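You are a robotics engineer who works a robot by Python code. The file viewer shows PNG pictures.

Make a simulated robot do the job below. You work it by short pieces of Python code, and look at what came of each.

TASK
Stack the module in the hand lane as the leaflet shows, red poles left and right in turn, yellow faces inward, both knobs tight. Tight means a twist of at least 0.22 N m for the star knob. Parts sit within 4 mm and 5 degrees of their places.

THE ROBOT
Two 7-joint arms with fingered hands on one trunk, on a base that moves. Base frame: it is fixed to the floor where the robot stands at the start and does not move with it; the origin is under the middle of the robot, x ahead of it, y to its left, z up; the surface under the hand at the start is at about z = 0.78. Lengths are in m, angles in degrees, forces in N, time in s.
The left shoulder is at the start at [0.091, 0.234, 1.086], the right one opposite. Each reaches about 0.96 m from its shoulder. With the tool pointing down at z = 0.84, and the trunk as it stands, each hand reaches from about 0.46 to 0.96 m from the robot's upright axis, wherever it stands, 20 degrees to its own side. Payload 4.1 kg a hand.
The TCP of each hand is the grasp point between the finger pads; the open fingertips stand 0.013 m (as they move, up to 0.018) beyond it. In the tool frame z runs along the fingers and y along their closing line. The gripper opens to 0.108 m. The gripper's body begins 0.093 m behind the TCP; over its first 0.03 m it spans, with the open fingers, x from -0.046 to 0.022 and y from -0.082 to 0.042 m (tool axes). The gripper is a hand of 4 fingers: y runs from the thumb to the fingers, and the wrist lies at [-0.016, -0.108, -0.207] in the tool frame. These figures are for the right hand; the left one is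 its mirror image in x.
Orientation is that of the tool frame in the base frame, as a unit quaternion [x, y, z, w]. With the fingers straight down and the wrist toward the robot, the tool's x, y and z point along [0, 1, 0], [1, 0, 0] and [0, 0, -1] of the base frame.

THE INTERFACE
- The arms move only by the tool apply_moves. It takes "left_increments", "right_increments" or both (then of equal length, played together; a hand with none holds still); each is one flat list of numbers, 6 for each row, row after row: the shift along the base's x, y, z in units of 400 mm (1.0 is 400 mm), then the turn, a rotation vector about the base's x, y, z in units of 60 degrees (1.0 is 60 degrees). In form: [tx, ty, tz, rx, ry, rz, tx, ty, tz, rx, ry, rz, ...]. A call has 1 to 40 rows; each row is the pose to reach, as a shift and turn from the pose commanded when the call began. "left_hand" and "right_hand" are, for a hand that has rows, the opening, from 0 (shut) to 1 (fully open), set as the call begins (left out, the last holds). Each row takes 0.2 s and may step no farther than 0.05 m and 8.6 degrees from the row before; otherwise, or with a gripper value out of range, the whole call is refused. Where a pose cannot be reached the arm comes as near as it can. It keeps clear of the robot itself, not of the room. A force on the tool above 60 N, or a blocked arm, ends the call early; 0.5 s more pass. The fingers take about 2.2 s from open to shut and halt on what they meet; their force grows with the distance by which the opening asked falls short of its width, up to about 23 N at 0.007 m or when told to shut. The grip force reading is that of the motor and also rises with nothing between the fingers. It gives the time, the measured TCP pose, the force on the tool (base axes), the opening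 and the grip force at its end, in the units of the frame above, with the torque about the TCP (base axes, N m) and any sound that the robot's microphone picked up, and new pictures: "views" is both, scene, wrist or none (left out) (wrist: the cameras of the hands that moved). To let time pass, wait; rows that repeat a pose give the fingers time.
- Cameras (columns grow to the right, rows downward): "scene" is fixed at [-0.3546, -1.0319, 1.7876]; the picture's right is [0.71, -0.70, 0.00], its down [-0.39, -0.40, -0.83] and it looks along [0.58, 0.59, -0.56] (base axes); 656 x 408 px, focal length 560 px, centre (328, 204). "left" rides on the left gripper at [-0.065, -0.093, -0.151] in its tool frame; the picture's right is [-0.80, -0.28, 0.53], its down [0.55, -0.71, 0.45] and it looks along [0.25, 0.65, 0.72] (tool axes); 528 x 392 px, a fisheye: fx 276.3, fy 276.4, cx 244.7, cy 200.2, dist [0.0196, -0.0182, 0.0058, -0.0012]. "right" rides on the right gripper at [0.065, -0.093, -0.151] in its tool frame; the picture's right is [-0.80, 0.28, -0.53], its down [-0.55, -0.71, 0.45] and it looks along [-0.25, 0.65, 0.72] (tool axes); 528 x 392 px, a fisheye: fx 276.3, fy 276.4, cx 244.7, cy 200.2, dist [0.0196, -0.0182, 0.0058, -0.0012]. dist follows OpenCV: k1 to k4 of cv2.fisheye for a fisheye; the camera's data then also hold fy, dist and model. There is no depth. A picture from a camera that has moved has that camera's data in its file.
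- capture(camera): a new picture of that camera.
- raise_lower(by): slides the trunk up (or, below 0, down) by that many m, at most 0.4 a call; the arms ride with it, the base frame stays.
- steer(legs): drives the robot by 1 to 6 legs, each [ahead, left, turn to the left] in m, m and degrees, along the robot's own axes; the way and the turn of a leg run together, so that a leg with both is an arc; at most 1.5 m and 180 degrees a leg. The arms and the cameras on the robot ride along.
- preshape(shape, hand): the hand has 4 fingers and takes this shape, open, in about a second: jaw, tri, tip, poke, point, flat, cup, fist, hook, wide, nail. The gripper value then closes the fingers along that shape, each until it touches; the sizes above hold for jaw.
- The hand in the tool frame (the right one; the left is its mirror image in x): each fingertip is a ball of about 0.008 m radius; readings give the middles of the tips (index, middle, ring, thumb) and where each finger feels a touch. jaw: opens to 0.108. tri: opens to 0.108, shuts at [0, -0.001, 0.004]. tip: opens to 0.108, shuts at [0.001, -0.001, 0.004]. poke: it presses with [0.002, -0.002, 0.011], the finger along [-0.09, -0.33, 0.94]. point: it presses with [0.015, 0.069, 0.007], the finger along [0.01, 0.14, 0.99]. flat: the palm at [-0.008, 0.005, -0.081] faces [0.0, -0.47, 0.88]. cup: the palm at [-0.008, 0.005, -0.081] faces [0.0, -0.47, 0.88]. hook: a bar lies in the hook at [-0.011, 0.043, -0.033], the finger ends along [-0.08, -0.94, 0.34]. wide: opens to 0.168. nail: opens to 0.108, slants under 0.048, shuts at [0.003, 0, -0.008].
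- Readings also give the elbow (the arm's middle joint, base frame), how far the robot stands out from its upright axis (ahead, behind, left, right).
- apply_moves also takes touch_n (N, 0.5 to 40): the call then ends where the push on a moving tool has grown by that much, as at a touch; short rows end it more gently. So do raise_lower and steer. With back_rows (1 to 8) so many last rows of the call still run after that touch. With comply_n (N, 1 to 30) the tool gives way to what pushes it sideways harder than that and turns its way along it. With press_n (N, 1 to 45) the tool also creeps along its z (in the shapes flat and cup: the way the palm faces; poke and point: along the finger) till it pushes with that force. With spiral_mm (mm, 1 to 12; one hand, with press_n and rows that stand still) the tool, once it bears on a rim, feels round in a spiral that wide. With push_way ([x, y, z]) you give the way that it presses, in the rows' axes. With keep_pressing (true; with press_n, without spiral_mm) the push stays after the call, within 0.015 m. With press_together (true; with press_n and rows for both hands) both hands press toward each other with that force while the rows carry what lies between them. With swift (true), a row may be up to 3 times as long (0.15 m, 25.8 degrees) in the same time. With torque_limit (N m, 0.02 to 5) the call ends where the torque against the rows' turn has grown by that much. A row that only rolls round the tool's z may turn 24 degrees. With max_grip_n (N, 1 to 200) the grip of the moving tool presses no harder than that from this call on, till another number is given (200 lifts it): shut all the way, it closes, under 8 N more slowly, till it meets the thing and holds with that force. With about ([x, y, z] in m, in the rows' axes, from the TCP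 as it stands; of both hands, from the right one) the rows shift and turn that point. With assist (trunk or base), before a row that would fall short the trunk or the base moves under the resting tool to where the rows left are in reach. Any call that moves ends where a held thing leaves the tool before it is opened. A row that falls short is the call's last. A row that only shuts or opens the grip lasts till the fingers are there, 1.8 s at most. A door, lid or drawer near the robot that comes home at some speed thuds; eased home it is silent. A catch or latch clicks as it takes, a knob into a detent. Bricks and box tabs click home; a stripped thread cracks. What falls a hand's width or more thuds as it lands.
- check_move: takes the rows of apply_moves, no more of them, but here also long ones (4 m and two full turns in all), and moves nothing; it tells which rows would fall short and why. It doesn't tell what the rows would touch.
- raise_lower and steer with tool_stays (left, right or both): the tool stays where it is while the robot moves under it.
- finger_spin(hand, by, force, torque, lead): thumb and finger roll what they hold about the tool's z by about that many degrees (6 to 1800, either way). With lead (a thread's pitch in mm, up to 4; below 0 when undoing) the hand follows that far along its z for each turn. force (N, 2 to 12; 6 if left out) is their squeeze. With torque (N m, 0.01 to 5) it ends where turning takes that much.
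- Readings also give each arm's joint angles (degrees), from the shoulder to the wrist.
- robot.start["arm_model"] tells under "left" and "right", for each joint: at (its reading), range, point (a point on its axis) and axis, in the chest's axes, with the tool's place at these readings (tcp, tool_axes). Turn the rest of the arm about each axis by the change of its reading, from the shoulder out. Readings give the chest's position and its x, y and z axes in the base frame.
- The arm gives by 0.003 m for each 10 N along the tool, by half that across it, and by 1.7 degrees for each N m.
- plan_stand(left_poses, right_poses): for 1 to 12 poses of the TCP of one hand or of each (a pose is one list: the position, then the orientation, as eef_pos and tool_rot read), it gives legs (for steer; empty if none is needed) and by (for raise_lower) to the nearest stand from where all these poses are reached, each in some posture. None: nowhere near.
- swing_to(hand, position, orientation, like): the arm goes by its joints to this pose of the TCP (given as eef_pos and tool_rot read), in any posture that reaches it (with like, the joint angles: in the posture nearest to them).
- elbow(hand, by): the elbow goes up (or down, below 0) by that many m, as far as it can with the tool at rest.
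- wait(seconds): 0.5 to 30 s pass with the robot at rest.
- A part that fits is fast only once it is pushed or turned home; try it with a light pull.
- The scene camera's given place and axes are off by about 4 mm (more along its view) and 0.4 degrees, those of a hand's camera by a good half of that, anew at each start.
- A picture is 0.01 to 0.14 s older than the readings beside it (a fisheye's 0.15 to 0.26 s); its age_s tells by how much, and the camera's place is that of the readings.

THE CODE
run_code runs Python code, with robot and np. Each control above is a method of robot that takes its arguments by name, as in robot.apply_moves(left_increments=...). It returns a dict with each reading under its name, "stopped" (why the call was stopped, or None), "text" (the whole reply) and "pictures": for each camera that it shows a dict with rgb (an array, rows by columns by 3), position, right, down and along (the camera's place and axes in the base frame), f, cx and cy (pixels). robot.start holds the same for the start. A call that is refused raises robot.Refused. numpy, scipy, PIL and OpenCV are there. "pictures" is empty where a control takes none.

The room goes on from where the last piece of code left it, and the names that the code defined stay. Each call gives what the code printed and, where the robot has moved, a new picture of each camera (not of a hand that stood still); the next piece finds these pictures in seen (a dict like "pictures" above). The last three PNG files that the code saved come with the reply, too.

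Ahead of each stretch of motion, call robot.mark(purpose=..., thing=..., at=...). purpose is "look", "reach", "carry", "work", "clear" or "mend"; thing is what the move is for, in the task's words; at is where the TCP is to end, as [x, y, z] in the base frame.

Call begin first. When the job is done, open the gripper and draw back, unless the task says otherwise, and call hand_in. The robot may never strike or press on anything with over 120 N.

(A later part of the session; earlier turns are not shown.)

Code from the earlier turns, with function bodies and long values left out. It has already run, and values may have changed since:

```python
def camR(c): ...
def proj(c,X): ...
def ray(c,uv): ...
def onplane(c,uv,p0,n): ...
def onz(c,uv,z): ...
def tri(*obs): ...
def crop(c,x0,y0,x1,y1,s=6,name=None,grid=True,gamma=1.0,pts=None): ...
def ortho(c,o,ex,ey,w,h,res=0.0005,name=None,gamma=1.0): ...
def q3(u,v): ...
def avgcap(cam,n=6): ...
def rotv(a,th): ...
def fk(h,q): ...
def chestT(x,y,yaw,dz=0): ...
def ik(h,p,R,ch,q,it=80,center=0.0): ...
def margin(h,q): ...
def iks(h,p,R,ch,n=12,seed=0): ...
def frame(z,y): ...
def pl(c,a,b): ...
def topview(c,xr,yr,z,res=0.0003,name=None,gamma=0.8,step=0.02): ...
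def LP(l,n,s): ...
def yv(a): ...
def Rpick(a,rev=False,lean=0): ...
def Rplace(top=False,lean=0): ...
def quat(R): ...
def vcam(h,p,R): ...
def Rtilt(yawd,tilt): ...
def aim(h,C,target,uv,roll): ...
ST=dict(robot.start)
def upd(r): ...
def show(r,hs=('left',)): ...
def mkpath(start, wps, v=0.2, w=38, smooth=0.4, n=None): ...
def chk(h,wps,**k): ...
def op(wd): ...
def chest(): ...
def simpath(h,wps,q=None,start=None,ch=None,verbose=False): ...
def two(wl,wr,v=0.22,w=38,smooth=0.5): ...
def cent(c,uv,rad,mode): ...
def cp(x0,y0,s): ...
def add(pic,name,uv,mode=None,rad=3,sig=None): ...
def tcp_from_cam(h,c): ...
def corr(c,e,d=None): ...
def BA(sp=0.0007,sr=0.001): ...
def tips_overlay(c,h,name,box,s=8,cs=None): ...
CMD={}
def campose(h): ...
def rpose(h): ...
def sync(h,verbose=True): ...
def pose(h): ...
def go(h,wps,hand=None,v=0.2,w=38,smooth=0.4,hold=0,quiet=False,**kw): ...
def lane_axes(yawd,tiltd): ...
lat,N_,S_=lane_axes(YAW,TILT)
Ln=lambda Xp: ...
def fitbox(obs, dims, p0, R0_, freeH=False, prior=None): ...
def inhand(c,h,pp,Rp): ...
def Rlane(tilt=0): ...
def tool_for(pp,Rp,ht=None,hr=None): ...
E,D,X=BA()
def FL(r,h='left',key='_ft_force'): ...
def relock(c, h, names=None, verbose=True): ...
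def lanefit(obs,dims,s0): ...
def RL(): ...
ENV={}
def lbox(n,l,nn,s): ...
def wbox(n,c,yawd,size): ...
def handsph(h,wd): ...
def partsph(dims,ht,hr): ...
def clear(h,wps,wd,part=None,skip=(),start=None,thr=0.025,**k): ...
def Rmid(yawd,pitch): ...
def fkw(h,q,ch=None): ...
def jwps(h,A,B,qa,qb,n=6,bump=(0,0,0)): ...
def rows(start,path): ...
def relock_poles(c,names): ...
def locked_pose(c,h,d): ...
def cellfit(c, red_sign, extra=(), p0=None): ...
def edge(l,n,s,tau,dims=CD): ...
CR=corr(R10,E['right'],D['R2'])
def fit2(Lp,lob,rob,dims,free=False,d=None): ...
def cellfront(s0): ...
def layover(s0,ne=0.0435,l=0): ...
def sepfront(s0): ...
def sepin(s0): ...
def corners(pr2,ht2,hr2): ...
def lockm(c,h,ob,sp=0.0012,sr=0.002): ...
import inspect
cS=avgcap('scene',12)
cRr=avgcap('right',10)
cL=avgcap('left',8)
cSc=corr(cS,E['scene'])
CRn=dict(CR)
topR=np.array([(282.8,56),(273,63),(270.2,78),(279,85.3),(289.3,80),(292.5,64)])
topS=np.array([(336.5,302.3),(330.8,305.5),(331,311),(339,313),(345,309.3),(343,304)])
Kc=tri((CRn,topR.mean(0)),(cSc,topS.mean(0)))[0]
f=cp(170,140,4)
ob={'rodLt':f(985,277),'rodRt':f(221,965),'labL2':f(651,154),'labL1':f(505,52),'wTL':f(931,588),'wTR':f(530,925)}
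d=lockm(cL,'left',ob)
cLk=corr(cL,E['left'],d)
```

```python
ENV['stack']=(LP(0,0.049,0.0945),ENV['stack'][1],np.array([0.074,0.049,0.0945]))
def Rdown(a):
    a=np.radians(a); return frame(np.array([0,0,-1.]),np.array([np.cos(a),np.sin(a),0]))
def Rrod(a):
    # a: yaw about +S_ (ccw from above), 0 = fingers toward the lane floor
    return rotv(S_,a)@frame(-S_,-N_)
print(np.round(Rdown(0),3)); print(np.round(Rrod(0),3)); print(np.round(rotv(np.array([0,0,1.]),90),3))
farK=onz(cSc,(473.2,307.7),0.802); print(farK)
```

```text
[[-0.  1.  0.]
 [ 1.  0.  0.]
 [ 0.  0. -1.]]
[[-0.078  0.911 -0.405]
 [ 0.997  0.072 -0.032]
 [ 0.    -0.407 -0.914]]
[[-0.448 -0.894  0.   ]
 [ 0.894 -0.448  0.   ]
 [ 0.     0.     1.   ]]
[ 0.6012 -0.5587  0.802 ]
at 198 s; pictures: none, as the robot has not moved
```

```python
def Rrod(a): return rotv(S_,np.radians(a))@frame(-S_,-N_)
nearK=Kc.copy(); barC=np.array([0.505,-0.526,0.795])
q0=np.array([60,45,-40,80,-70,80,-128.])
def best(p,R,ch,q):
    q1,e,_=ik('right',p,R,ch,q,it=60,center=0.3)
    q1,e,_=ik('right',p,R,ch,q1,it=15)
    return q1,e,margin('right',q1)
import time
t0=time.time()
tasks=[('bar',barC,Rdown(3.5)),('barP',LP(0,0.049,0.21),Rrod(0)),('nK',nearK,Rdown(0)),('fK',farK,Rdown(0)),('L0',LP(0.105,0.049,0.225),Rrod(0)),('R0',LP(-0.105,0.049,0.225),Rrod(0))]
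for bx,by,yaw,dz in [(-0.05,-0.1,0,0.18),(-0.05,-0.05,0,0.18),(-0.08,-0.1,0,0.18),(-0.05,-0.1,-15,0.18),(-0.03,-0.15,0,0.18),(-0.05,-0.1,15,0.18),(-0.05,0,-15,0.18),(-0.05,-0.1,0,0.25),(-0.05,-0.1,0,0.1)]:
    ch=chestT(bx,by,yaw,dz); s=''
    for nm,p,R in tasks:
        q,e,m=best(p,R,ch,q0); s+=f' {nm}:{m:.0f}'+('!' if e>1e-3 else '')
        if (bx,by,yaw,dz)==(-0.05,-0.1,0,0.18): print(nm,np.round(q),round(e,4))
    print(bx,by,yaw,dz,s)
print(time.time()-t0)
```

```text
bar [  44.   79.  -75.   96. -132.   27. -129.] 0.0
barP [ 101.   33.  -91.   93.  -88.   71. -104.] 0.0
nK [  23.   62.  -54.  133. -163.   76. -106.] 0.0
fK [  65.   71. -103.   73. -102.   14. -146.] 0.0
L0 [ 106.   19.  -91.   78.  -83.   73. -104.] 0.0
R0 [  97.   48.  -89.  100.  -89.   72. -112.] 0.0
-0.05 -0.1 0 0.18  bar:32 barP:44 nK:1 fK:26 L0:42 R0:43
-0.05 -0.05 0 0.18  bar:39 barP:44 nK:6 fK:0! L0:43 R0:41
-0.08 -0.1 0 0.18  bar:36 barP:43 nK:4 fK:12 L0:41 R0:43
-0.05 -0.1 -15 0.18  bar:40 barP:38 nK:6 fK:6 L0:24 R0:44
-0.03 -0.15 0 0.18  bar:25 barP:44 nK:0! fK:39 L0:35 R0:43
-0.05 -0.1 15 0.18  bar:30 barP:38 nK:0! fK:38 L0:42 R0:31
-0.05 0 -15 0.18  bar:0! barP:45 nK:13 fK:0! L0:38 R0:42
-0.05 -0.1 0 0.25  bar:27 barP:46 nK:0! fK:27 L0:39 R0:44
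-0.05 -0.1 0 0.1  bar:38 barP:41 nK:3 fK:21 L0:39 R0:40
4.41232705116272
at 198 s; pictures: none, as the robot has not moved
```

```python
def yawscan(p,Rf,ch,q,angs):
    out={}
    for seq in (sorted([a for a in angs if a>=0]),sorted([a for a in angs if a<0],reverse=True)):
        qq=best(p,Rf(0),ch,q)[0]
        for a in seq:
            qq,e,m=best(p,Rf(a),ch,qq); out[a]=(m if e<1e-3 else -1,qq)
    return out
angs=[-120,-90,-60,-30,0,30,60,90,120]
for bx,by,yaw,dz in [(-0.07,-0.1,0,0.18),(-0.08,-0.13,0,0.18),(-0.08,-0.15,-10,0.18),(-0.08,-0.13,10,0.18)]:
    ch=chestT(bx,by,yaw,dz); print(bx,by,yaw,dz)
    for nm,p,Rf in [('nK',nearK,Rdown),('fK',farK,Rdown),('L',LP(0.105,0.049,0.225),Rrod),('R',LP(-0.105,0.049,0.225),Rrod)]:
        o=yawscan(p,Rf,ch,q0,angs); print('  ',nm,[(a,int(o[a][0])) for a in angs])
```

```text
-0.07 -0.1 0 0.18
   nK [(-120, 29), (-90, 28), (-60, 27), (-30, 16), (0, 3), (30, 18), (60, 26), (90, 6), (120, -1)]
   fK [(-120, 29), (-90, 40), (-60, 40), (-30, 34), (0, 16), (30, -1), (60, -1), (90, -1), (120, -1)]
   L [(-120, -1), (-90, -1), (-60, 16), (-30, 31), (0, 41), (30, 33), (60, -1), (90, -1), (120, -1)]
   R [(-120, 2), (-90, 14), (-60, 24), (-30, 34), (0, 43), (30, 20), (60, -1), (90, -1), (120, -1)]
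-0.08 -0.13 0 0.18
   nK [(-120, 29), (-90, 29), (-60, 29), (-30, 20), (0, 3), (30, 16), (60, 26), (90, 7), (120, 0)]
   fK [(-120, 28), (-90, 39), (-60, 40), (-30, 33), (0, 28), (30, -1), (60, -1), (90, -1), (120, -1)]
   L [(-120, -1), (-90, -1), (-60, 11), (-30, 26), (0, 36), (30, 31), (60, -1), (90, -1), (120, -1)]
   R [(-120, -1), (-90, 11), (-60, 24), (-30, 34), (0, 43), (30, 21), (60, -1), (90, -1), (120, -1)]
-0.08 -0.15 -10 0.18
   nK [(-120, 28), (-90, 29), (-60, 31), (-30, 25), (0, 7), (30, 17), (60, 29), (90, 8), (120, 2)]
   fK [(-120, -1), (-90, 38), (-60, 43), (-30, 38), (0, 21), (30, -1), (60, -1), (90, -1), (120, -1)]
   L [(-120, -1), (-90, -1), (-60, -1), (-30, 8), (0, 20), (30, 21), (60, -1), (90, -1), (120, -1)]
   R [(-120, -1), (-90, 6), (-60, 22), (-30, 34), (0, 44), (30, 16), (60, -1), (90, -1), (120, -1)]
-0.08 -0.13 10 0.18
   nK [(-120, 30), (-90, 28), (-60, 24), (-30, 15), (0, 0), (30, 15), (60, 24), (90, 8), (120, -1)]
   fK [(-120, 30), (-90, 40), (-60, 37), (-30, 29), (0, 40), (30, -1), (60, -1), (90, -1), (120, -1)]
   L [(-120, -1), (-90, -1), (-60, 16), (-30, 30), (0, 42), (30, 38), (60, 1), (90, -1), (120, -1)]
   R [(-120, 3), (-90, 13), (-60, 23), (-30, 33), (0, 42), (30, 26), (60, -1), (90, -1), (120, -1)]
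at 198 s; pictures: none, as the robot has not moved
```

```python
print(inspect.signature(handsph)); 
try:
    hs=handsph('left',0.03); print(np.round(np.array(hs),3))
except Exception as e: print(e)
print(aim('left',np.array([0.25,0.22,1.11]),LP(0,0.049,0.21),(400,150),0))
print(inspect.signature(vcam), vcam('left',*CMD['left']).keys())
```

```text
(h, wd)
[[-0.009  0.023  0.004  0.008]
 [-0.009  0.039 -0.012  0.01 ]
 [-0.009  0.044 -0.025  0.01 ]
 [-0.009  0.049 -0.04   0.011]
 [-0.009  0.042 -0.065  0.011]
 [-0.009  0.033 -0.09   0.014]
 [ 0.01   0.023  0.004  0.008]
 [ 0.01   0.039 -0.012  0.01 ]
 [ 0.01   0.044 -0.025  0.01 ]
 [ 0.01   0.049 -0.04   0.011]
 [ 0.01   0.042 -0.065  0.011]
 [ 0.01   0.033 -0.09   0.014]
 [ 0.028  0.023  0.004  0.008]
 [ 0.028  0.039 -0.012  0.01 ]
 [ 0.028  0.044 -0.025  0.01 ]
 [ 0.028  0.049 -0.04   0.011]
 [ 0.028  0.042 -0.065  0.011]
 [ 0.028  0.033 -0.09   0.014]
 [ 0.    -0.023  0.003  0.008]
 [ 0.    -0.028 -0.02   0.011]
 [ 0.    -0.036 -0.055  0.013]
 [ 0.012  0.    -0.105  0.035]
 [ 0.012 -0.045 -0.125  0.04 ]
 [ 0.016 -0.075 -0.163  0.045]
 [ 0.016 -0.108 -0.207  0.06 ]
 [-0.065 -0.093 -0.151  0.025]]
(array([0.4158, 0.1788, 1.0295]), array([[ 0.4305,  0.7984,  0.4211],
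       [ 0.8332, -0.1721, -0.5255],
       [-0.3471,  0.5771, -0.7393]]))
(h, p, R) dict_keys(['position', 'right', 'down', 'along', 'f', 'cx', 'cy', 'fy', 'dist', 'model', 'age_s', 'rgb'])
at 198 s; pictures: none, as the robot has not moved
```

```python
from scipy.spatial.transform import Rotation as Rot
BASE=(-0.07,-0.11,2.0)
ch2=chestT(*BASE,0.185)
def wsph(h,p,R,wd):
    s=np.array(handsph(h,wd)); return s[:,:3]@R.T+p, s[:,3]
sw=[wsph('right',LP(l,0.049,s),Rrod(a),0.05) for l in (0.105,0) for s in (0.22,0.28) for a in (30,0,-30,-60)]
SW=np.vstack([a for a,b in sw]); SWr=np.concatenate([b for a,b in sw])
def envd(W,r):
    out=[]
    for n,(c,Rb,hs) in ENV.items():
        q=np.abs((W-c)@Rb)-hs; d=np.linalg.norm(np.maximum(q,0),axis=1)+np.minimum(q.max(1),0)-r; out.append((d.min(),n))
    return min(out)
qL=np.array(ST['left_joint angles'],float)
res=[]
tgt=LP(0.03,0.049,0.21)
for l,n,s in [(0.30,0.16,0.22),(0.33,0.10,0.22),(0.26,0.22,0.22),(0.32,0.2,0.22)]:
  for uv in [(400,150),(330,70),(420,260),(250,60)]:
    for roll in range(0,360,30):
        p,R=aim('left',LP(l,n,s),tgt,uv,roll)
        W,r=wsph('left',p,R,0.03)
        de=envd(W,r)[0]; ds=(np.linalg.norm(W[:,None]-SW[None],axis=2)-r[:,None]-SWr[None]).min()
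        if de<0.04 or ds<0.06: continue
        q,e,pts=ik('left',p,R,ch2,qL,it=50,center=0.2); q,e,pts=ik('left',p,R,ch2,q,it=15)
        if e>1e-3: continue
        res.append((np.abs(q-qL).max(),margin('left',q),(l,n,s),uv,roll,round(de,3),round(ds,3),np.round(q),np.round(p,3),np.round(R[:,2],2)))
res.sort(key=lambda a:a[0])
for a in res[:25]: print(round(a[0]),round(a[1]),*a[2:])
```

```text
70 19 (0.32, 0.2, 0.22) (250, 60) 330 0.076 0.064 [ 37.  88. -54. 125. 125. -34. -20.] [0.374 0.165 0.963] [-0.28 -0.43 -0.86]
74 16 (0.32, 0.2, 0.22) (330, 70) 330 0.095 0.083 [ 38.  92. -60. 128. 119. -18.  -4.] [0.393 0.179 0.964] [-0.16 -0.55 -0.82]
76 41 (0.33, 0.1, 0.22) (330, 70) 330 0.048 0.061 [ 26.  65. -31. 103. 122. -54. -22.] [0.461 0.158 0.938] [-0.3  -0.57 -0.77]
77 33 (0.33, 0.1, 0.22) (250, 60) 300 0.044 0.063 [ 25.  58. -27.  99. 131. -77. -13.] [0.377 0.136 0.947] [-0.68 -0.54 -0.49]
79 24 (0.3, 0.16, 0.22) (330, 70) 300 0.047 0.079 [ 23.  78. -41. 120. 125. -39.  11.] [0.367 0.124 0.95 ] [-0.45 -0.73 -0.51]
80 37 (0.33, 0.1, 0.22) (330, 70) 300 0.054 0.081 [ 22.  62. -28. 102. 127. -65.   0.] [0.397 0.144 0.936] [-0.58 -0.67 -0.47]
83 17 (0.32, 0.2, 0.22) (330, 70) 300 0.082 0.094 [ 19.  87. -41. 127. 129. -31.  11.] [0.336 0.148 0.963] [-0.4  -0.75 -0.52]
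84 6 (0.26, 0.22, 0.22) (330, 70) 300 0.048 0.074 [  81.   88. -116.  138.  129.    2.   19.] [0.334 0.099 0.964] [-0.3  -0.78 -0.55]
86 39 (0.33, 0.1, 0.22) (400, 150) 330 0.052 0.066 [ 16.  59. -18. 105. 118. -44.  -8.] [0.49  0.154 0.96 ] [-0.13 -0.8  -0.59]
87 27 (0.33, 0.1, 0.22) (250, 60) 270 0.049 0.066 [ 15.  52. -17. 101. 137. -85.  14.] [0.33  0.121 0.987] [-0.79 -0.61 -0.04]
87 21 (0.32, 0.2, 0.22) (250, 60) 300 0.075 0.077 [ 15.  78. -29. 123. 132. -49.  -1.] [0.32  0.132 0.973] [-0.53 -0.66 -0.53]
87 36 (0.33, 0.1, 0.22) (400, 150) 300 0.05 0.088 [ 15.  64. -25. 108. 122. -47.  17.] [0.434 0.144 0.942] [-0.34 -0.86 -0.38]
88 31 (0.33, 0.1, 0.22) (330, 70) 270 0.056 0.094 [ 14.  60. -21. 106. 133. -73.  25.] [0.342 0.129 0.967] [-0.68 -0.73 -0.06]
89 13 (0.32, 0.2, 0.22) (400, 150) 330 0.098 0.085 [ 43.  94. -74. 131. 111.   7.  14.] [0.424 0.181 0.985] [ 0.07 -0.73 -0.68]
89 14 (0.32, 0.2, 0.22) (330, 70) 0 0.094 0.071 [ 43.  95. -73. 130.  58.  -3.  26.] [0.446 0.2   0.998] [ 0.18 -0.33 -0.93]
95 25 (0.3, 0.16, 0.22) (250, 60) 270 0.047 0.062 [  7.  58. -15. 119. 131. -65.  24.] [0.308 0.084 1.   ] [-0.65 -0.75 -0.08]
95 13 (0.32, 0.2, 0.22) (400, 150) 0 0.097 0.067 [ 42.  95. -69. 131. 106.  13.  -6.] [0.464 0.193 1.029] [ 0.32 -0.57 -0.75]
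103 19 (0.32, 0.2, 0.22) (250, 60) 270 0.084 0.087 [ -1.  64. -10. 125. 133. -60.  25.] [0.282 0.101 1.012] [-0.59 -0.8  -0.09]
108 1 (0.32, 0.2, 0.22) (420, 260) 180 0.122 0.119 [ 41. 103. -84. 143. -12.  26. -77.] [0.287 0.073 1.087] [ 0.49 -0.87  0.04]
110 18 (0.33, 0.1, 0.22) (420, 260) 150 0.111 0.068 [   9.   35.   19.  125.  135.  -97. -154.] [0.345 0.1   1.117] [ 0.34 -0.93  0.13]
112 8 (0.3, 0.16, 0.22) (420, 260) 180 0.093 0.094 [ 48.  95. -88. 136. -14.  30. -76.] [0.31  0.057 1.075] [ 0.41 -0.91  0.07]
120 2 (0.32, 0.2, 0.22) (420, 260) 150 0.133 0.095 [ 57. 104. -95. 142.   6.  37. -61.] [0.309 0.072 1.139] [ 0.6  -0.8   0.01]
121 24 (0.33, 0.1, 0.22) (420, 260) 210 0.085 0.091 [  46.   91.  -90.  120.  -17.   38. -113.] [0.335 0.109 1.009] [ 0.09 -0.99  0.13]
123 8 (0.3, 0.16, 0.22) (420, 260) 150 0.107 0.076 [ 58.  96. -93. 136.   4.  40. -59.] [0.33  0.056 1.128] [ 0.53 -0.85  0.04]
125 15 (0.3, 0.16, 0.22) (400, 150) 180 0.101 0.1 [ -3.  72. -26. 129. -32.  41. -67.] [0.316 0.057 1.121] [ 0.37 -0.82  0.44]
at 198 s; pictures: none, as the robot has not moved
```

```python
import cv2
handpoly=np.array([(0,100),(25,195),(145,127),(180,130),(262,210),(270,295),(200,315),(135,260),(65,340),(50,392),(0,392)],np.float32)
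rng=np.random.default_rng(1)
print(len(fkw('left',qL,ch2)))
tg=[LP(0.105,0.049,0.215),LP(-0.105,0.049,0.215),LP(0.105,0.049,0.245)]
def score(q,verbose=False):
    o=fkw('left',q,ch2); p,R=o[0],o[1]
    c=vcam('left',p,R); C=np.array(c['position'])
    pen=0
    for t in tg:
        if (t-C)@np.array(c['along'])<0.03: return 1e4
        uv=np.ravel(proj(c,t))
        pen+=max(0,25+cv2.pointPolygonTest(handpoly,(float(uv[0]),float(uv[1])),True))
        pen+=max(0,30-uv[0])+max(0,uv[0]-470)+max(0,30-uv[1])+max(0,uv[1]-362)
    W,r=wsph('left',p,R,0.03)
    de=envd(W,r)[0]; ds=(np.linalg.norm(W[:,None]-SW[None],axis=2)-r[:,None]-SWr[None]).min()
    pen+=2000*max(0,0.06-de)+2000*max(0,0.08-ds)
    lc=Ln(C); d=np.linalg.norm(C-tg[0]); el=np.degrees(np.arcsin((lc[2]-0.21)/d))
    pen+=300*max(0,d-0.28)+1.0*max(0,abs(el)-10)+2*max(0,20-margin('left',q))
    sc=pen+0.35*np.linalg.norm(q-qL)
    if verbose: print(np.round(q),'p',np.round(p,3),'z',np.round(R[:,2],2),'cam',np.round(lc,3),'d',round(d,3),'el',round(el),'de',round(de,3),'ds',round(ds,3),[np.round(np.ravel(proj(c,t))) for t in tg],round(pen,1),round(sc,1))
    return sc
from scipy.optimize import minimize
t0=time.time(); c0=[]
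for i in range(2500):
    q=qL+rng.normal(0,38,7)
    if margin('left',q)<5: continue
    c0.append((score(q),q))
c0.sort(key=lambda a:a[0]); print(time.time()-t0,len(c0))
sol=[]
for s,q in c0[:6]:
    r=minimize(score,q,method='Nelder-Mead',options=dict(maxfev=700,initial_simplex=np.vstack([q,q+12*np.eye(7)])))
    score(r.x,True); sol.append(r.x)
print(time.time()-t0)
```

```text
2
code104:18: RuntimeWarning: invalid value encountered in arcsin
  lc=Ln(C); d=np.linalg.norm(C-tg[0]); el=np.degrees(np.arcsin((lc[2]-0.21)/d))
2.3661324977874756 1174
[ 56.  68. -67.  95. 130. -87. -67.] p [0.387 0.234 0.922] z [-0.44  0.07 -0.89] cam [0.383 0.077 0.239] d 0.28 el 6 de 0.087 ds 0.088 [array([56., 71.]), array([57., 53.]), array([34., 51.])] 0.0 28.3
[ 74.  61. -91.  83. 135. -82. -84.] p [0.451 0.241 0.91 ] z [-0.32  0.14 -0.94] cam [0.376 0.022 0.258] d 0.276 el 10 de 0.076 ds 0.08 [array([73., 47.]), array([50., 48.]), array([48., 30.])] 0.0 24.6
[ 125.   -2. -104.  118.  110.  -80.  -74.] p [ 0.33  -0.154  1.007] z [ 0.76  0.25 -0.59] cam [-0.142  0.281  0.261] d 0.342 el 9 de 0.06 ds 0.129 [array([446., 156.]), array([414., 350.]), array([470., 153.])] 18.7 35.0
[122.  19. -97. 124. 104. -65. -27.] p [ 0.353 -0.155  1.07 ] z [ 0.6   0.46 -0.66] cam [-0.075  0.308  0.315] d 0.331 el 18 de 0.061 ds 0.093 [array([452., 331.]), array([253., 362.]), array([461., 355.])] 23.7 43.5
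[ 139.   -3. -109.  124.  106.  -61.  -70.] p [ 0.337 -0.169  1.02 ] z [ 0.83  0.1  -0.55] cam [-0.125  0.296  0.269] d 0.342 el 10 de 0.06 ds 0.13 [array([444., 129.]), array([399., 321.]), array([469., 130.])] 18.7 40.2
[ 56.  57. -65.  67. 142. -66. -37.] p [0.544 0.181 0.906] z [-0.47 -0.5  -0.73] cam [ 0.338 -0.016  0.253] d 0.245 el 10 de 0.06 ds 0.128 [array([439.,  67.]), array([401.,  45.]), array([436.,  30.])] 0.0 32.1
19.834564447402954
at 198 s; pictures: none, as the robot has not moved
```

```python
def score2(q):
    s=score(q)
    if s>=1e4: return s
    p,R=fkw('left',q,ch2); c=vcam('left',p,R); lc=Ln(np.array(c['position']))
    uv=np.ravel(proj(c,tg[0]))
    return s+300*max(0,0.11-lc[1])+0.3*max(0,70-uv[1])+0.3*max(0,90-uv[0])
r=minimize(score2,sol[0],method='Nelder-Mead',options=dict(maxfev=1200,initial_simplex=np.vstack([sol[0],sol[0]+8*np.eye(7)])))
score(r.x,True); qLp=r.x
chn=chest()
pLp,RLp=fkw('left',qLp,chn); print('left park now',np.round(pLp,3),np.round(RLp,2))
# right pre-grasp in the world after the drive -> world before the drive
def tobefore(p,R):
    c2,R2=ch2; c1,R1=chn
    return c1+R1@(R2.T@(p-c2)), R1@R2.T@R
pRa,RRa=barC+np.array([0,0,0.085]),Rdown(3.5)
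pRb,RRb=tobefore(pRa,RRa); print('right pre now',np.round(pRb,3),np.round(RRb,2))
print(best(pRa,RRa,ch2,q0))
pl,Rl=pose('left')
wl=[(pl+0.04*N_+0.004*S_,Rl,0.1),(pl+0.075*N_+0.02*S_+0.06*lat,Rl),(np.array([0.36,0.20,1.03]),Rot.from_rotvec(0.55*Rot.from_matrix(RLp@Rl.T).as_rotvec()).as_matrix()@Rl),(pLp,RLp)]
wr=[(pRb,RRb)]
print(clear('left',wl,0.03,thr=0.04)); print(clear('right',wr,0.06,thr=0.05))
print(simpath('left',wl)); print(simpath('right',wr))
print(chk('left',wl)); print(chk('right',wr))
```

```text
[ 60.  74. -71.  99. 139. -75. -53.] p [0.381 0.208 0.954] z [-0.53 -0.09 -0.84] cam [0.366 0.112 0.257] d 0.272 el 10 de 0.093 ds 0.082 [array([125.,  70.]), array([138.,  37.]), array([106.,  46.])] 0.0 30.5
left park now [0.459 0.343 0.953] [[ 0.72 -0.49 -0.5 ]
 [-0.44 -0.87  0.22]
 [-0.54  0.06 -0.84]]
right pre now [ 0.153 -0.336  0.876] [[ 0.51  0.86 -0.  ]
 [ 0.86 -0.51  0.  ]
 [ 0.   -0.   -1.  ]]
(array([  51.16  ,   86.8046,  -76.7607,  101.0801, -121.2611,   30.5061, -133.5947]), np.float64(2.7055026787452126e-16), np.float64(38.40529485123622))
clear {'hand-stack': (7, 0.0), 'hand-tabC': (7, 0.0)} rows 19
None
clear {} rows 15
None
(array([ 52.8815,  72.5377, -61.2195,  99.4739, 134.9374, -78.6561, -49.7263]), np.float64(21.27194844066554), np.float64(4.956586512611262e-16), array([[0.0537, 0.4318, 1.2542],
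       [0.1059, 0.4831, 1.2628],
       [0.2039, 0.5421, 1.2533],
       [0.4482, 0.6534, 1.2251],
       [0.5138, 0.5678, 1.2024],
       [0.6259, 0.3839, 1.1115],
       [0.5879, 0.3648, 1.0765]]))
(array([  31.2468,   83.4627,  -50.5107,  100.4856, -119.778 ,   37.9123, -143.2956]), np.float64(6.9016422335431), np.float64(4.2874070063943967e-16), array([[-0.1211,  0.1504,  1.2533],
       [-0.1498,  0.0828,  1.2562],
       [-0.1886, -0.0251,  1.2491],
       [-0.2511, -0.2862,  1.2217],
       [-0.1578, -0.3298,  1.1823],
       [ 0.0513, -0.2958,  1.0836],
       [ 0.0798, -0.3124,  1.0396]]))
rows 19
every row is in reach
left fingertips at the last pose, as now bent (base frame): [[0.439, 0.328, 0.956], [0.452, 0.319, 0.946], [0.466, 0.311, 0.94], [0.47, 0.363, 0.948]]
{'stopped': None, 'text': 'every row is in reach\nleft fingertips at the last pose, as now bent (base frame): [[0.439, 0.328, 0.956], [0.452, 0.319, 0.946], [0.466, 0.311, 0.94], [0.47, 0.363, 0.948]]', 'every row is in reach': '', 'left fingertips at the last pose, as now bent (base frame)': [[0.439, 0.328, 0.956], [0.452, 0.319, 0.946], [0.466, 0.311, 0.94], [0.47, 0.363, 0.948]], 'pictures': {}}
rows 15
every row is in reach
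right fingertips at the last pose, as now bent (base frame): [[0.21, -0.358, 0.873], [0.201, -0.375, 0.872], [0.192, -0.391, 0.876], [0.096, -0.31, 0.875]]
{'stopped': None, 'text': 'every row is in reach\nright fingertips at the last pose, as now bent (base frame): [[0.21, -0.358, 0.873], [0.201, -0.375, 0.872], [0.192, -0.391, 0.876], [0.096, -0.31, 0.875]]', 'every row is in reach': '', 'right fingertips at the last pose, as now bent (base frame)': [[0.21, -0.358, 0.873], [0.201, -0.375, 0.872], [0.192, -0.391, 0.876], [0.096, -0.31, 0.875]], 'pictures': {}}
at 198 s; pictures: scene
```

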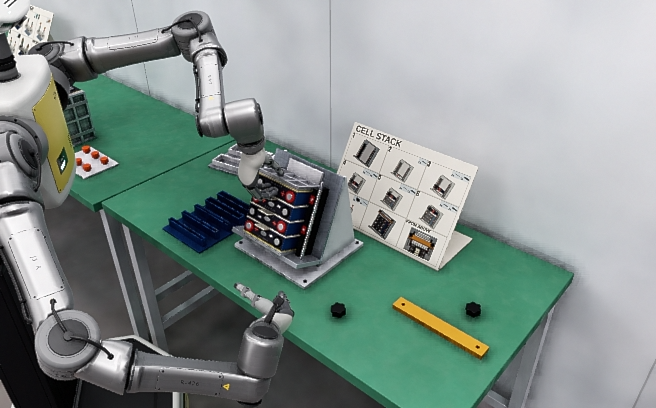

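```python
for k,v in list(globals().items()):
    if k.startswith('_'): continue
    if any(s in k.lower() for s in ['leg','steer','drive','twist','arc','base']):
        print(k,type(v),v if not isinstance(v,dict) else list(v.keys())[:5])
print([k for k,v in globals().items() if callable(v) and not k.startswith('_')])
def qt(R): return Rot.from_matrix(R).as_quat().tolist()
ps=robot.plan_stand(right_poses=[list(barC)+qt(Rdown(3.5)),list(farK)+qt(Rdown(-30)),list(LP(0.105,0.049,0.225))+qt(Rrod(0))])
print(ps['text'])
```

```text
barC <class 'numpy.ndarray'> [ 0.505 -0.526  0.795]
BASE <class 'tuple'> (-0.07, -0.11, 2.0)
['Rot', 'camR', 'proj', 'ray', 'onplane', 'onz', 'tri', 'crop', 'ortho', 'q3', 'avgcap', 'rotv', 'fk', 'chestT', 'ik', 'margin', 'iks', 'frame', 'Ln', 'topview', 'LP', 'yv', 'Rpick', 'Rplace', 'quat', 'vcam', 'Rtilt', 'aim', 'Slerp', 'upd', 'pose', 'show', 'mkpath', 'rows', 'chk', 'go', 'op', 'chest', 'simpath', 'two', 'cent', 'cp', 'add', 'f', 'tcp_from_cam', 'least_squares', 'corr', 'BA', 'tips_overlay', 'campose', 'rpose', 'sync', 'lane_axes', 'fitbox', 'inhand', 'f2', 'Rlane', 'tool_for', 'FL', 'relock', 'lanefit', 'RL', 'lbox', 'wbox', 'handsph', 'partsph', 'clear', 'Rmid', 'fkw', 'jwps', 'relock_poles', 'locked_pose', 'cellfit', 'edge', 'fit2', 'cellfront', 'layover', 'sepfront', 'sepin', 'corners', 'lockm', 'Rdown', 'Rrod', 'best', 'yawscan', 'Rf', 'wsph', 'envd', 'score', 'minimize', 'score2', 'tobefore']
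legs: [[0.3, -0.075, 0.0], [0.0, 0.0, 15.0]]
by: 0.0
at 198 s; pictures: scene
```

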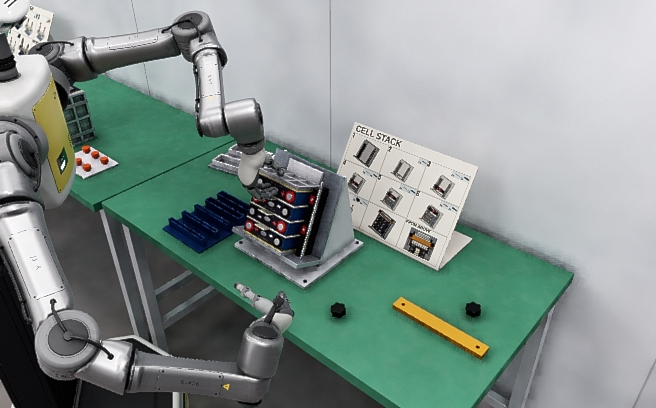

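```python
bx,by,bh=ST['robot x, y, heading']; th=np.radians(BASE[2]-bh)
Rb=rotv(np.array([0,0,1.]),np.radians(bh))[:2,:2]
def Vm(t): return np.array([[np.sin(t)/t,-(1-np.cos(t))/t],[(1-np.cos(t))/t,np.sin(t)/t]])
leg=np.linalg.solve(Vm(th),Rb.T@(np.array(BASE[:2])-[bx,by])); print(leg,np.degrees(th))
ENV['nK']=(np.r_[nearK[:2],0.792],np.eye(3),np.array([0.019,0.019,0.011]))
ENV['fK']=(np.r_[farK[:2],0.792],np.eye(3),np.array([0.019,0.019,0.011]))
ok=True
for u in np.linspace(0.01,1,9):
    b=np.array([bx,by])+Rb@(Vm(th*u)@leg*u); Rz=rotv(np.array([0,0,1.]),th*u)
    s=''
    for h,p,R in (('left',pLp,RLp),('right',pRb,RRb)):
        pw=np.r_[b,0]+Rz@(p-np.r_[bx,by,0]); W,r=wsph(h,pw,Rz@R,0.06); d=envd(W,r); s+=f' {h} {np.round(pw,3)} {d[0]:.3f} {d[1]}'
        ok&=d[0]>0.04
    print(np.round(b,3),s)
print(ok)
inc=two(wl,wr); print({k:len(v)//6 for k,v in inc.items()})
```

```text
[ 0.1379 -0.427 ] 33.6
[-0.095  0.327]  left [0.458 0.342 0.953] 0.117 rack right [ 0.155 -0.339  0.876] 0.111 table
[-0.106  0.273]  left [0.444 0.327 0.953] 0.117 rack right [ 0.192 -0.373  0.876] 0.091 table
[-0.113  0.218]  left [0.432 0.312 0.953] 0.117 rack right [ 0.231 -0.405  0.876] 0.080 table
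[-0.116  0.162]  left [0.421 0.296 0.953] 0.117 rack right [ 0.273 -0.434  0.876] 0.079 table
[-0.114  0.107]  left [0.411 0.279 0.953] 0.117 rack right [ 0.316 -0.46   0.876] 0.079 table
[-0.109  0.052]  left [0.402 0.261 0.953] 0.117 rack right [ 0.361 -0.482  0.876] 0.079 table
[-0.1   -0.003]  left [0.395 0.243 0.953] 0.105 back right [ 0.408 -0.501  0.876] 0.079 table
[-0.087 -0.057]  left [0.389 0.224 0.953] 0.092 back right [ 0.456 -0.517  0.876] 0.079 table
[-0.07 -0.11]  left [0.384 0.205 0.953] 0.080 back right [ 0.505 -0.529  0.876] 0.071 fK
True
{'left_increments': 20, 'right_increments': 20}
at 198 s; pictures: none, as the robot has not moved
```

```python
robot.mark(purpose='clear',thing='end plate',at=[float(x) for x in pLp])
r=robot.apply_moves(**inc,right_hand=op(0.066)); upd(r); print(r['stopped']); show(r,('left','right'))
if r['stopped'] is None:
    robot.mark(purpose='reach',thing='clamp bar',at=[float(x) for x in pRa])
    r=robot.steer(legs=[[float(leg[0]),float(leg[1]),float(np.degrees(th))]]); upd(r); print(r['stopped'],r['robot x, y, heading']); show(r,('left','right'))
    sync('left'); sync('right')
```

```text
None
t 203.1 stopped: None
  left p [0.4567, 0.3432, 0.955] q [0.926, -0.25, -0.279, -0.043] F [-0.1, 0.2, 0.1] T [-0.01, 0.0, 0.0] w 0.0289 g 0.1 J [65.8, 74.6, -79.7, 99.9, 142.2, -71.8, -56.2]
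  right p [0.1527, -0.3346, 0.8766] q [0.868, 0.497, 0.003, -0.004] F [0.1, 0.1, -0.6] T [0.02, 0.03, 0.01] w 0.0657 g 0.1 J [19.1, 78.6, -33.5, 100.1, -120.0, 43.2, -150.3]
  > left joints allow a turn about the tool's z of: [130.0, -240.0]
  > right joints allow a turn about the tool's z of: [340.0, -10.0]
None [-0.0687, -0.1001, 1.7]
t 206.2 stopped: None
  left p [0.3854, 0.2153, 0.9541] q [0.959, 0.028, -0.28, 0.037] F [-0.2, -0.7, -0.4] T [0.0, 0.0, -0.01] w 0.0289 g 0.0 J [65.8, 74.5, -79.8, 99.8, 142.2, -71.9, -56.0]
  right p [0.5038, -0.5187, 0.876] q [0.688, 0.726, 0.001, -0.003] F [0.6, 0.5, -0.5] T [0.0, 0.0, 0.0] w 0.0657 g 0.1 J [19.3, 78.5, -33.6, 100.1, -120.3, 43.4, -150.1]
sync left cam [0.3867 0.2157 0.9542] read-cam [-1.3 -0.4 -0.1] [-0.05 -0.04 -0.12] cam-cmd [-12.  271.5 -88.8] [-18.47  63.88 108.35]
sync right cam [ 0.5052 -0.5168  0.8771] read-cam [-1.4 -1.9 -1.1] [-0.18 -0.01 -0.27] cam-cmd [ 315.5 -267.8  -45.9] [-89.97 -25.91  46.68]
at 206 s; pictures: scene, right, left
```

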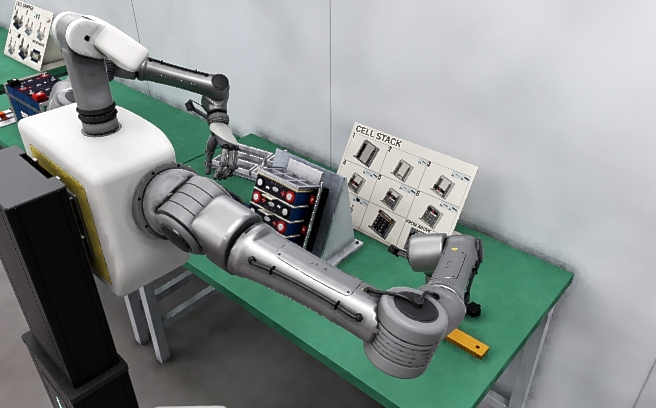

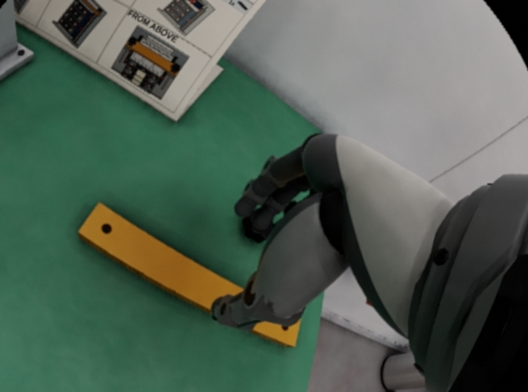

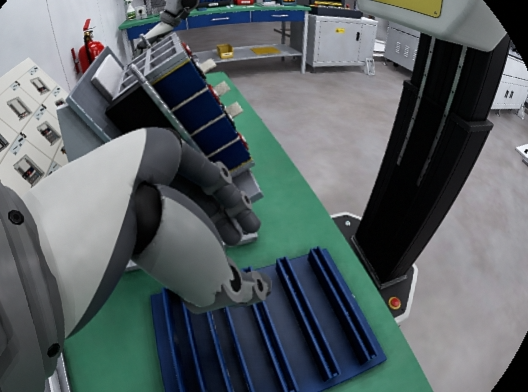

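```python
R50=avgcap('right',8); L50=avgcap('left',8); S50=avgcap('scene',8)
crop(R50,70,190,150,260,12,'a.png')
crop(R50,240,295,320,360,12,'b.png')
crop(L50,50,0,260,160,5,'c.png')
print(np.round(proj(vcam('right',np.zeros(3),np.eye(3)),np.array([[0.105,0,0],[-0.105,0,0],[0.125,-0.019,0],[-0.125,-0.019,0],[-0.125,0.019,0],[-0.105,0,0.03]])),1))
```

```text
[[107.2 168. ]
 [341.1 312.6]
 [ 64.6 170.6]
 [352.5 339.9]
 [356.7 300.9]
 [315.9 318.2]]
at 206 s; pictures: a.png, b.png, c.png
```

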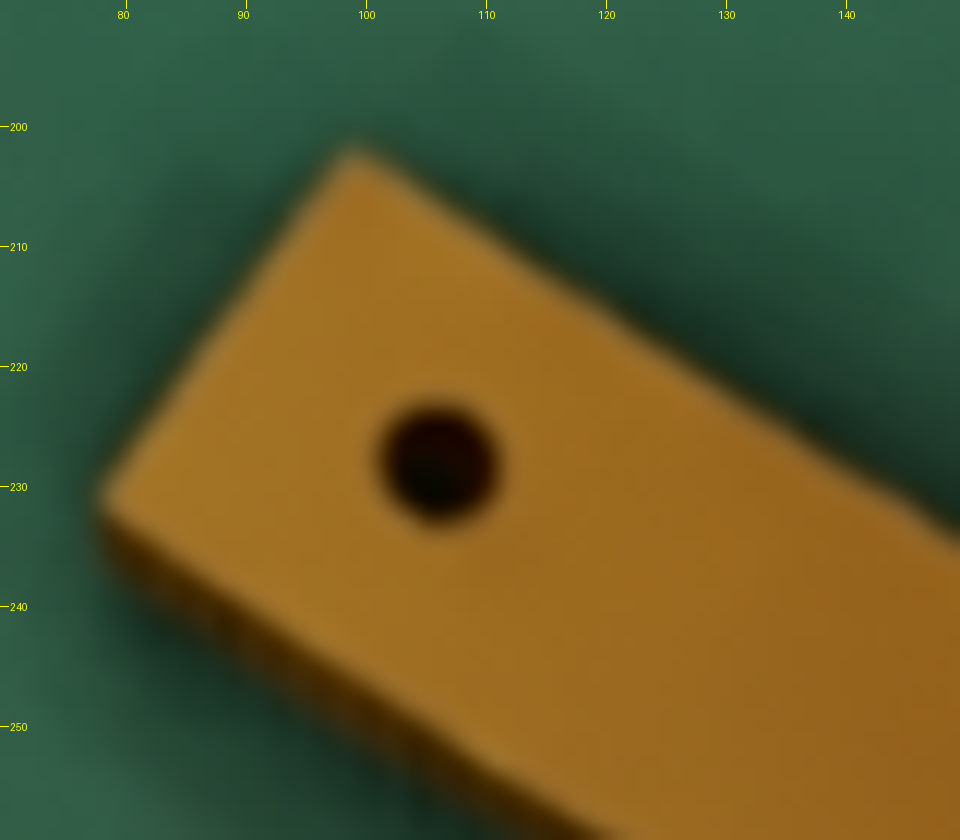

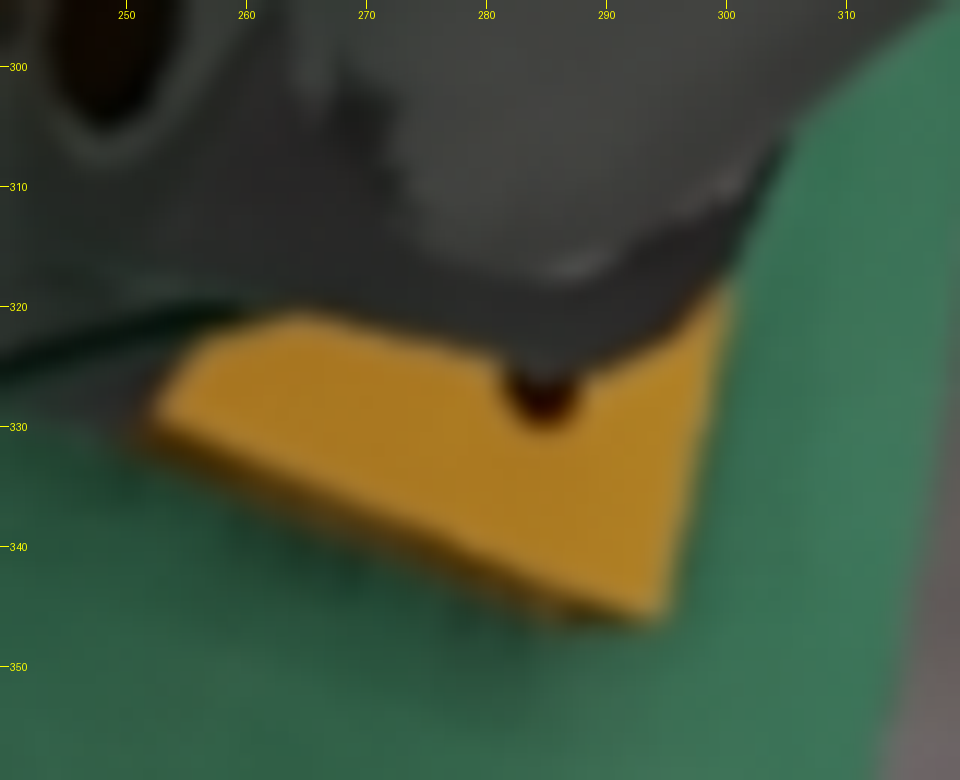

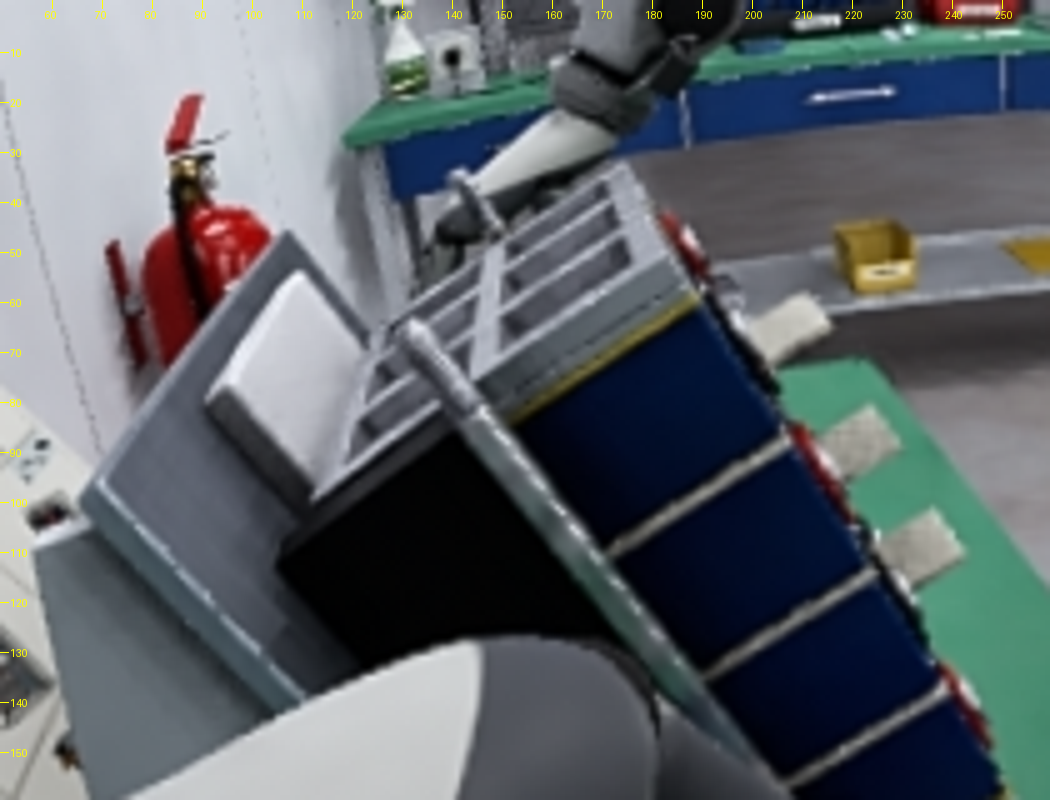

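```python
c=corr(R50,E['right'])
h1=cent(R50,(106,228.2),6,'dark') if False else np.array([106.0,228.2]); h2=np.array([284.6,326.8])
for z in (0.790,0.792,0.794,0.796):
    a=onz(c,h1,z); b=onz(c,h2,z); lb=onz(c,(99,201),z); lf=onz(c,(77.5,231.2),z); rf=onz(c,(295,346.3),z)
    print(z,np.round(a,4),np.round(b,4),'span',round(np.linalg.norm(a-b),4),'w',round(np.linalg.norm(lb-lf),4),'len',round(np.linalg.norm(rf-lf),4),'yaw',round(np.degrees(np.arctan2(-(a-b)[0],(a-b)[1])),2),round(np.degrees(np.arctan2(-(lf-rf)[0],(lf-rf)[1])),2))
print(X['bh1'], tri((c,h1),(cSc,(402.9,304.0))), tri((c,h2),(cSc,(477.3,346.5))))
z=0.793
lf=onz(c,(77.5,231.2),z)
for uv in [(100,249.7),(110,255.8)]:
    print('bottom',[ (zz,round(float((onz(c,uv,zz)-lf)@np.array([np.cos(0.061),np.sin(0.061),0])),4)) for zz in (0.779,0.781,0.783,0.785)])
a=onz(c,(100.9,228.2),z); b=onz(c,(111.2,228.2),z); print('hole dia',np.linalg.norm(a-b))
print([ (k,np.round(X[k],4)) for k in ('hFL','hFR','hBL','hBR','fFL','fFR')])
```

```text
0.79 [ 0.4988 -0.4218  0.79  ] [ 0.512  -0.6344  0.79  ] span 0.2129 w 0.0372 len 0.2542 yaw 3.55 3.83
0.792 [ 0.498  -0.4221  0.792 ] [ 0.5111 -0.6329  0.792 ] span 0.2112 w 0.0369 len 0.2521 yaw 3.55 3.83
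0.794 [ 0.4973 -0.4224  0.794 ] [ 0.5103 -0.6315  0.794 ] span 0.2095 w 0.0366 len 0.25 yaw 3.55 3.83
0.796 [ 0.4965 -0.4227  0.796 ] [ 0.5094 -0.6301  0.796 ] span 0.2077 w 0.0363 len 0.248 yaw 3.55 3.83
[ 0.4963 -0.4221  0.7921] (array([ 0.4982, -0.4216,  0.7907]), [[-0.4, 0.1], [0.2, -0.0]]) (array([ 0.5102, -0.6319,  0.793 ]), [[-0.3, 0.3], [0.2, -0.1]])
bottom [(0.779, 0.0017), (0.781, 0.0011), (0.783, 0.0005), (0.785, -0.0001)]
bottom [(0.779, 0.002), (0.781, 0.0014), (0.783, 0.0008), (0.785, 0.0002)]
hole dia 0.009717979569738317
[('hFL', array([0.3599, 0.0701, 0.7937])), ('hFR', array([ 0.3791, -0.1851,  0.7928])), ('hBL', array([0.5781, 0.0856, 0.791 ])), ('hBR', array([ 0.5953, -0.1702,  0.7957])), ('fFL', array([0.3363, 0.0644, 0.8658])), ('fFR', array([ 0.3546, -0.1834,  0.8625]))]
at 206 s; pictures: none, as the robot has not moved
```

```python
a=onz(c,h1,0.7935); b=onz(c,h2,0.7935); barC=(a+b)/2; barYaw=3.65
print(barC, ST['right_fingertips'])
robot.mark(purpose='reach',thing='clamp bar',at=[float(barC[0]),float(barC[1]),0.794])
r=robot.preshape(shape='tri',hand='right'); upd(r); print(r['right_fingertips'], r['right_gripper_width'])
Rg=Rdown(barYaw)
wp=[(np.r_[barC[:2],0.83],Rg),(np.r_[barC[:2],0.796],Rg)]
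clear('right',wp,0.052,thr=0.03)
```

```text
[ 0.504  -0.5271  0.7935] [[0.0078, 0.0413, 0.0036], [-0.0099, 0.0412, 0.0038], [-0.027, 0.0409, 0.0], [-0.0046, -0.0418, 0.0029]]
[[0.0094, 0.061, 0.0037], [-0.0099, 0.0612, 0.0042], [-0.0266, -0.0079, -0.0561], [-0.0072, -0.0604, 0.0019]] 0.1031
clear {'hand-table': (-1, 0.93), 'hand-fK': (17, 0.93)} rows 5
at 207 s; pictures: scene, right
```

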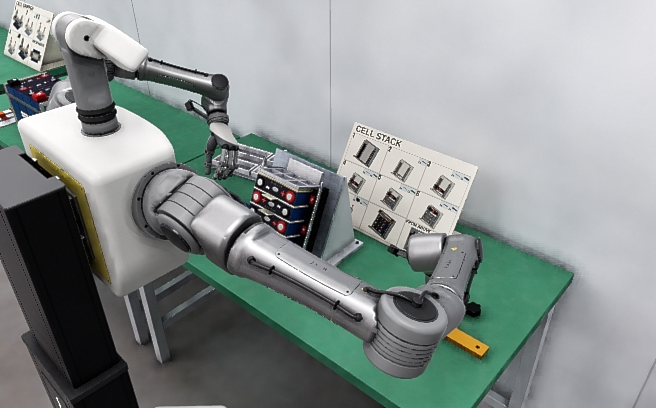

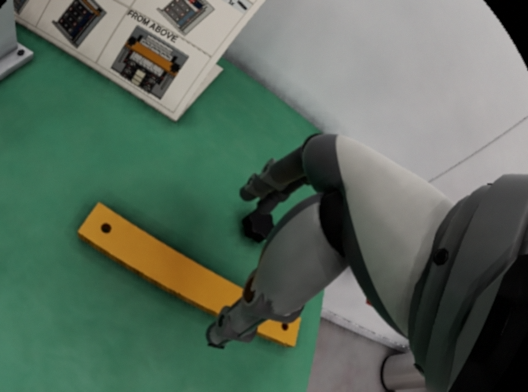

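```python
Rg=Rdown(barYaw)@rotv(np.array([1.,0,0]),np.radians(-1.1))
pg=np.r_[barC[:2],0.80]
r=go('right',[(np.r_[barC[:2],0.835],Rg,0.06),(pg,Rg,0.05)],hand=op(0.052))
print(r['right_fingertips'])
R51=avgcap('right',4); c=corr(R51,E['right'])
def tipsw(h,c=None):
    p,R=pose(h); return np.array(ST[h+'_fingertips'])@R.T+p
print(np.round(tipsw('right'),4))
crop(R51,40,120,400,392,3,'a.png',pts=None)
```

```text
t 209.5 stopped: None
  right p [0.5016, -0.528, 0.7996] q [0.686, 0.727, 0.005, 0.007] F [0.5, 0.4, -0.7] T [-0.01, 0.0, -0.01] w 0.0523 g 0.0 J [16.3, 72.4, -36.7, 93.2, -126.6, 36.0, -151.5]
  > right joints allow a turn about the tool's z of: [360.0, -10.0]
[[0.0084, 0.0345, 0.0035], [-0.0104, 0.0334, 0.0045], [-0.0275, -0.0077, -0.0604], [-0.0033, -0.0341, 0.0034]]
[[ 0.5379 -0.5165  0.7972]
 [ 0.538  -0.5354  0.7961]
 [ 0.4969 -0.5551  0.8602]
 [ 0.4702 -0.5326  0.7959]]
at 210 s; pictures: scene, right, a.png
```

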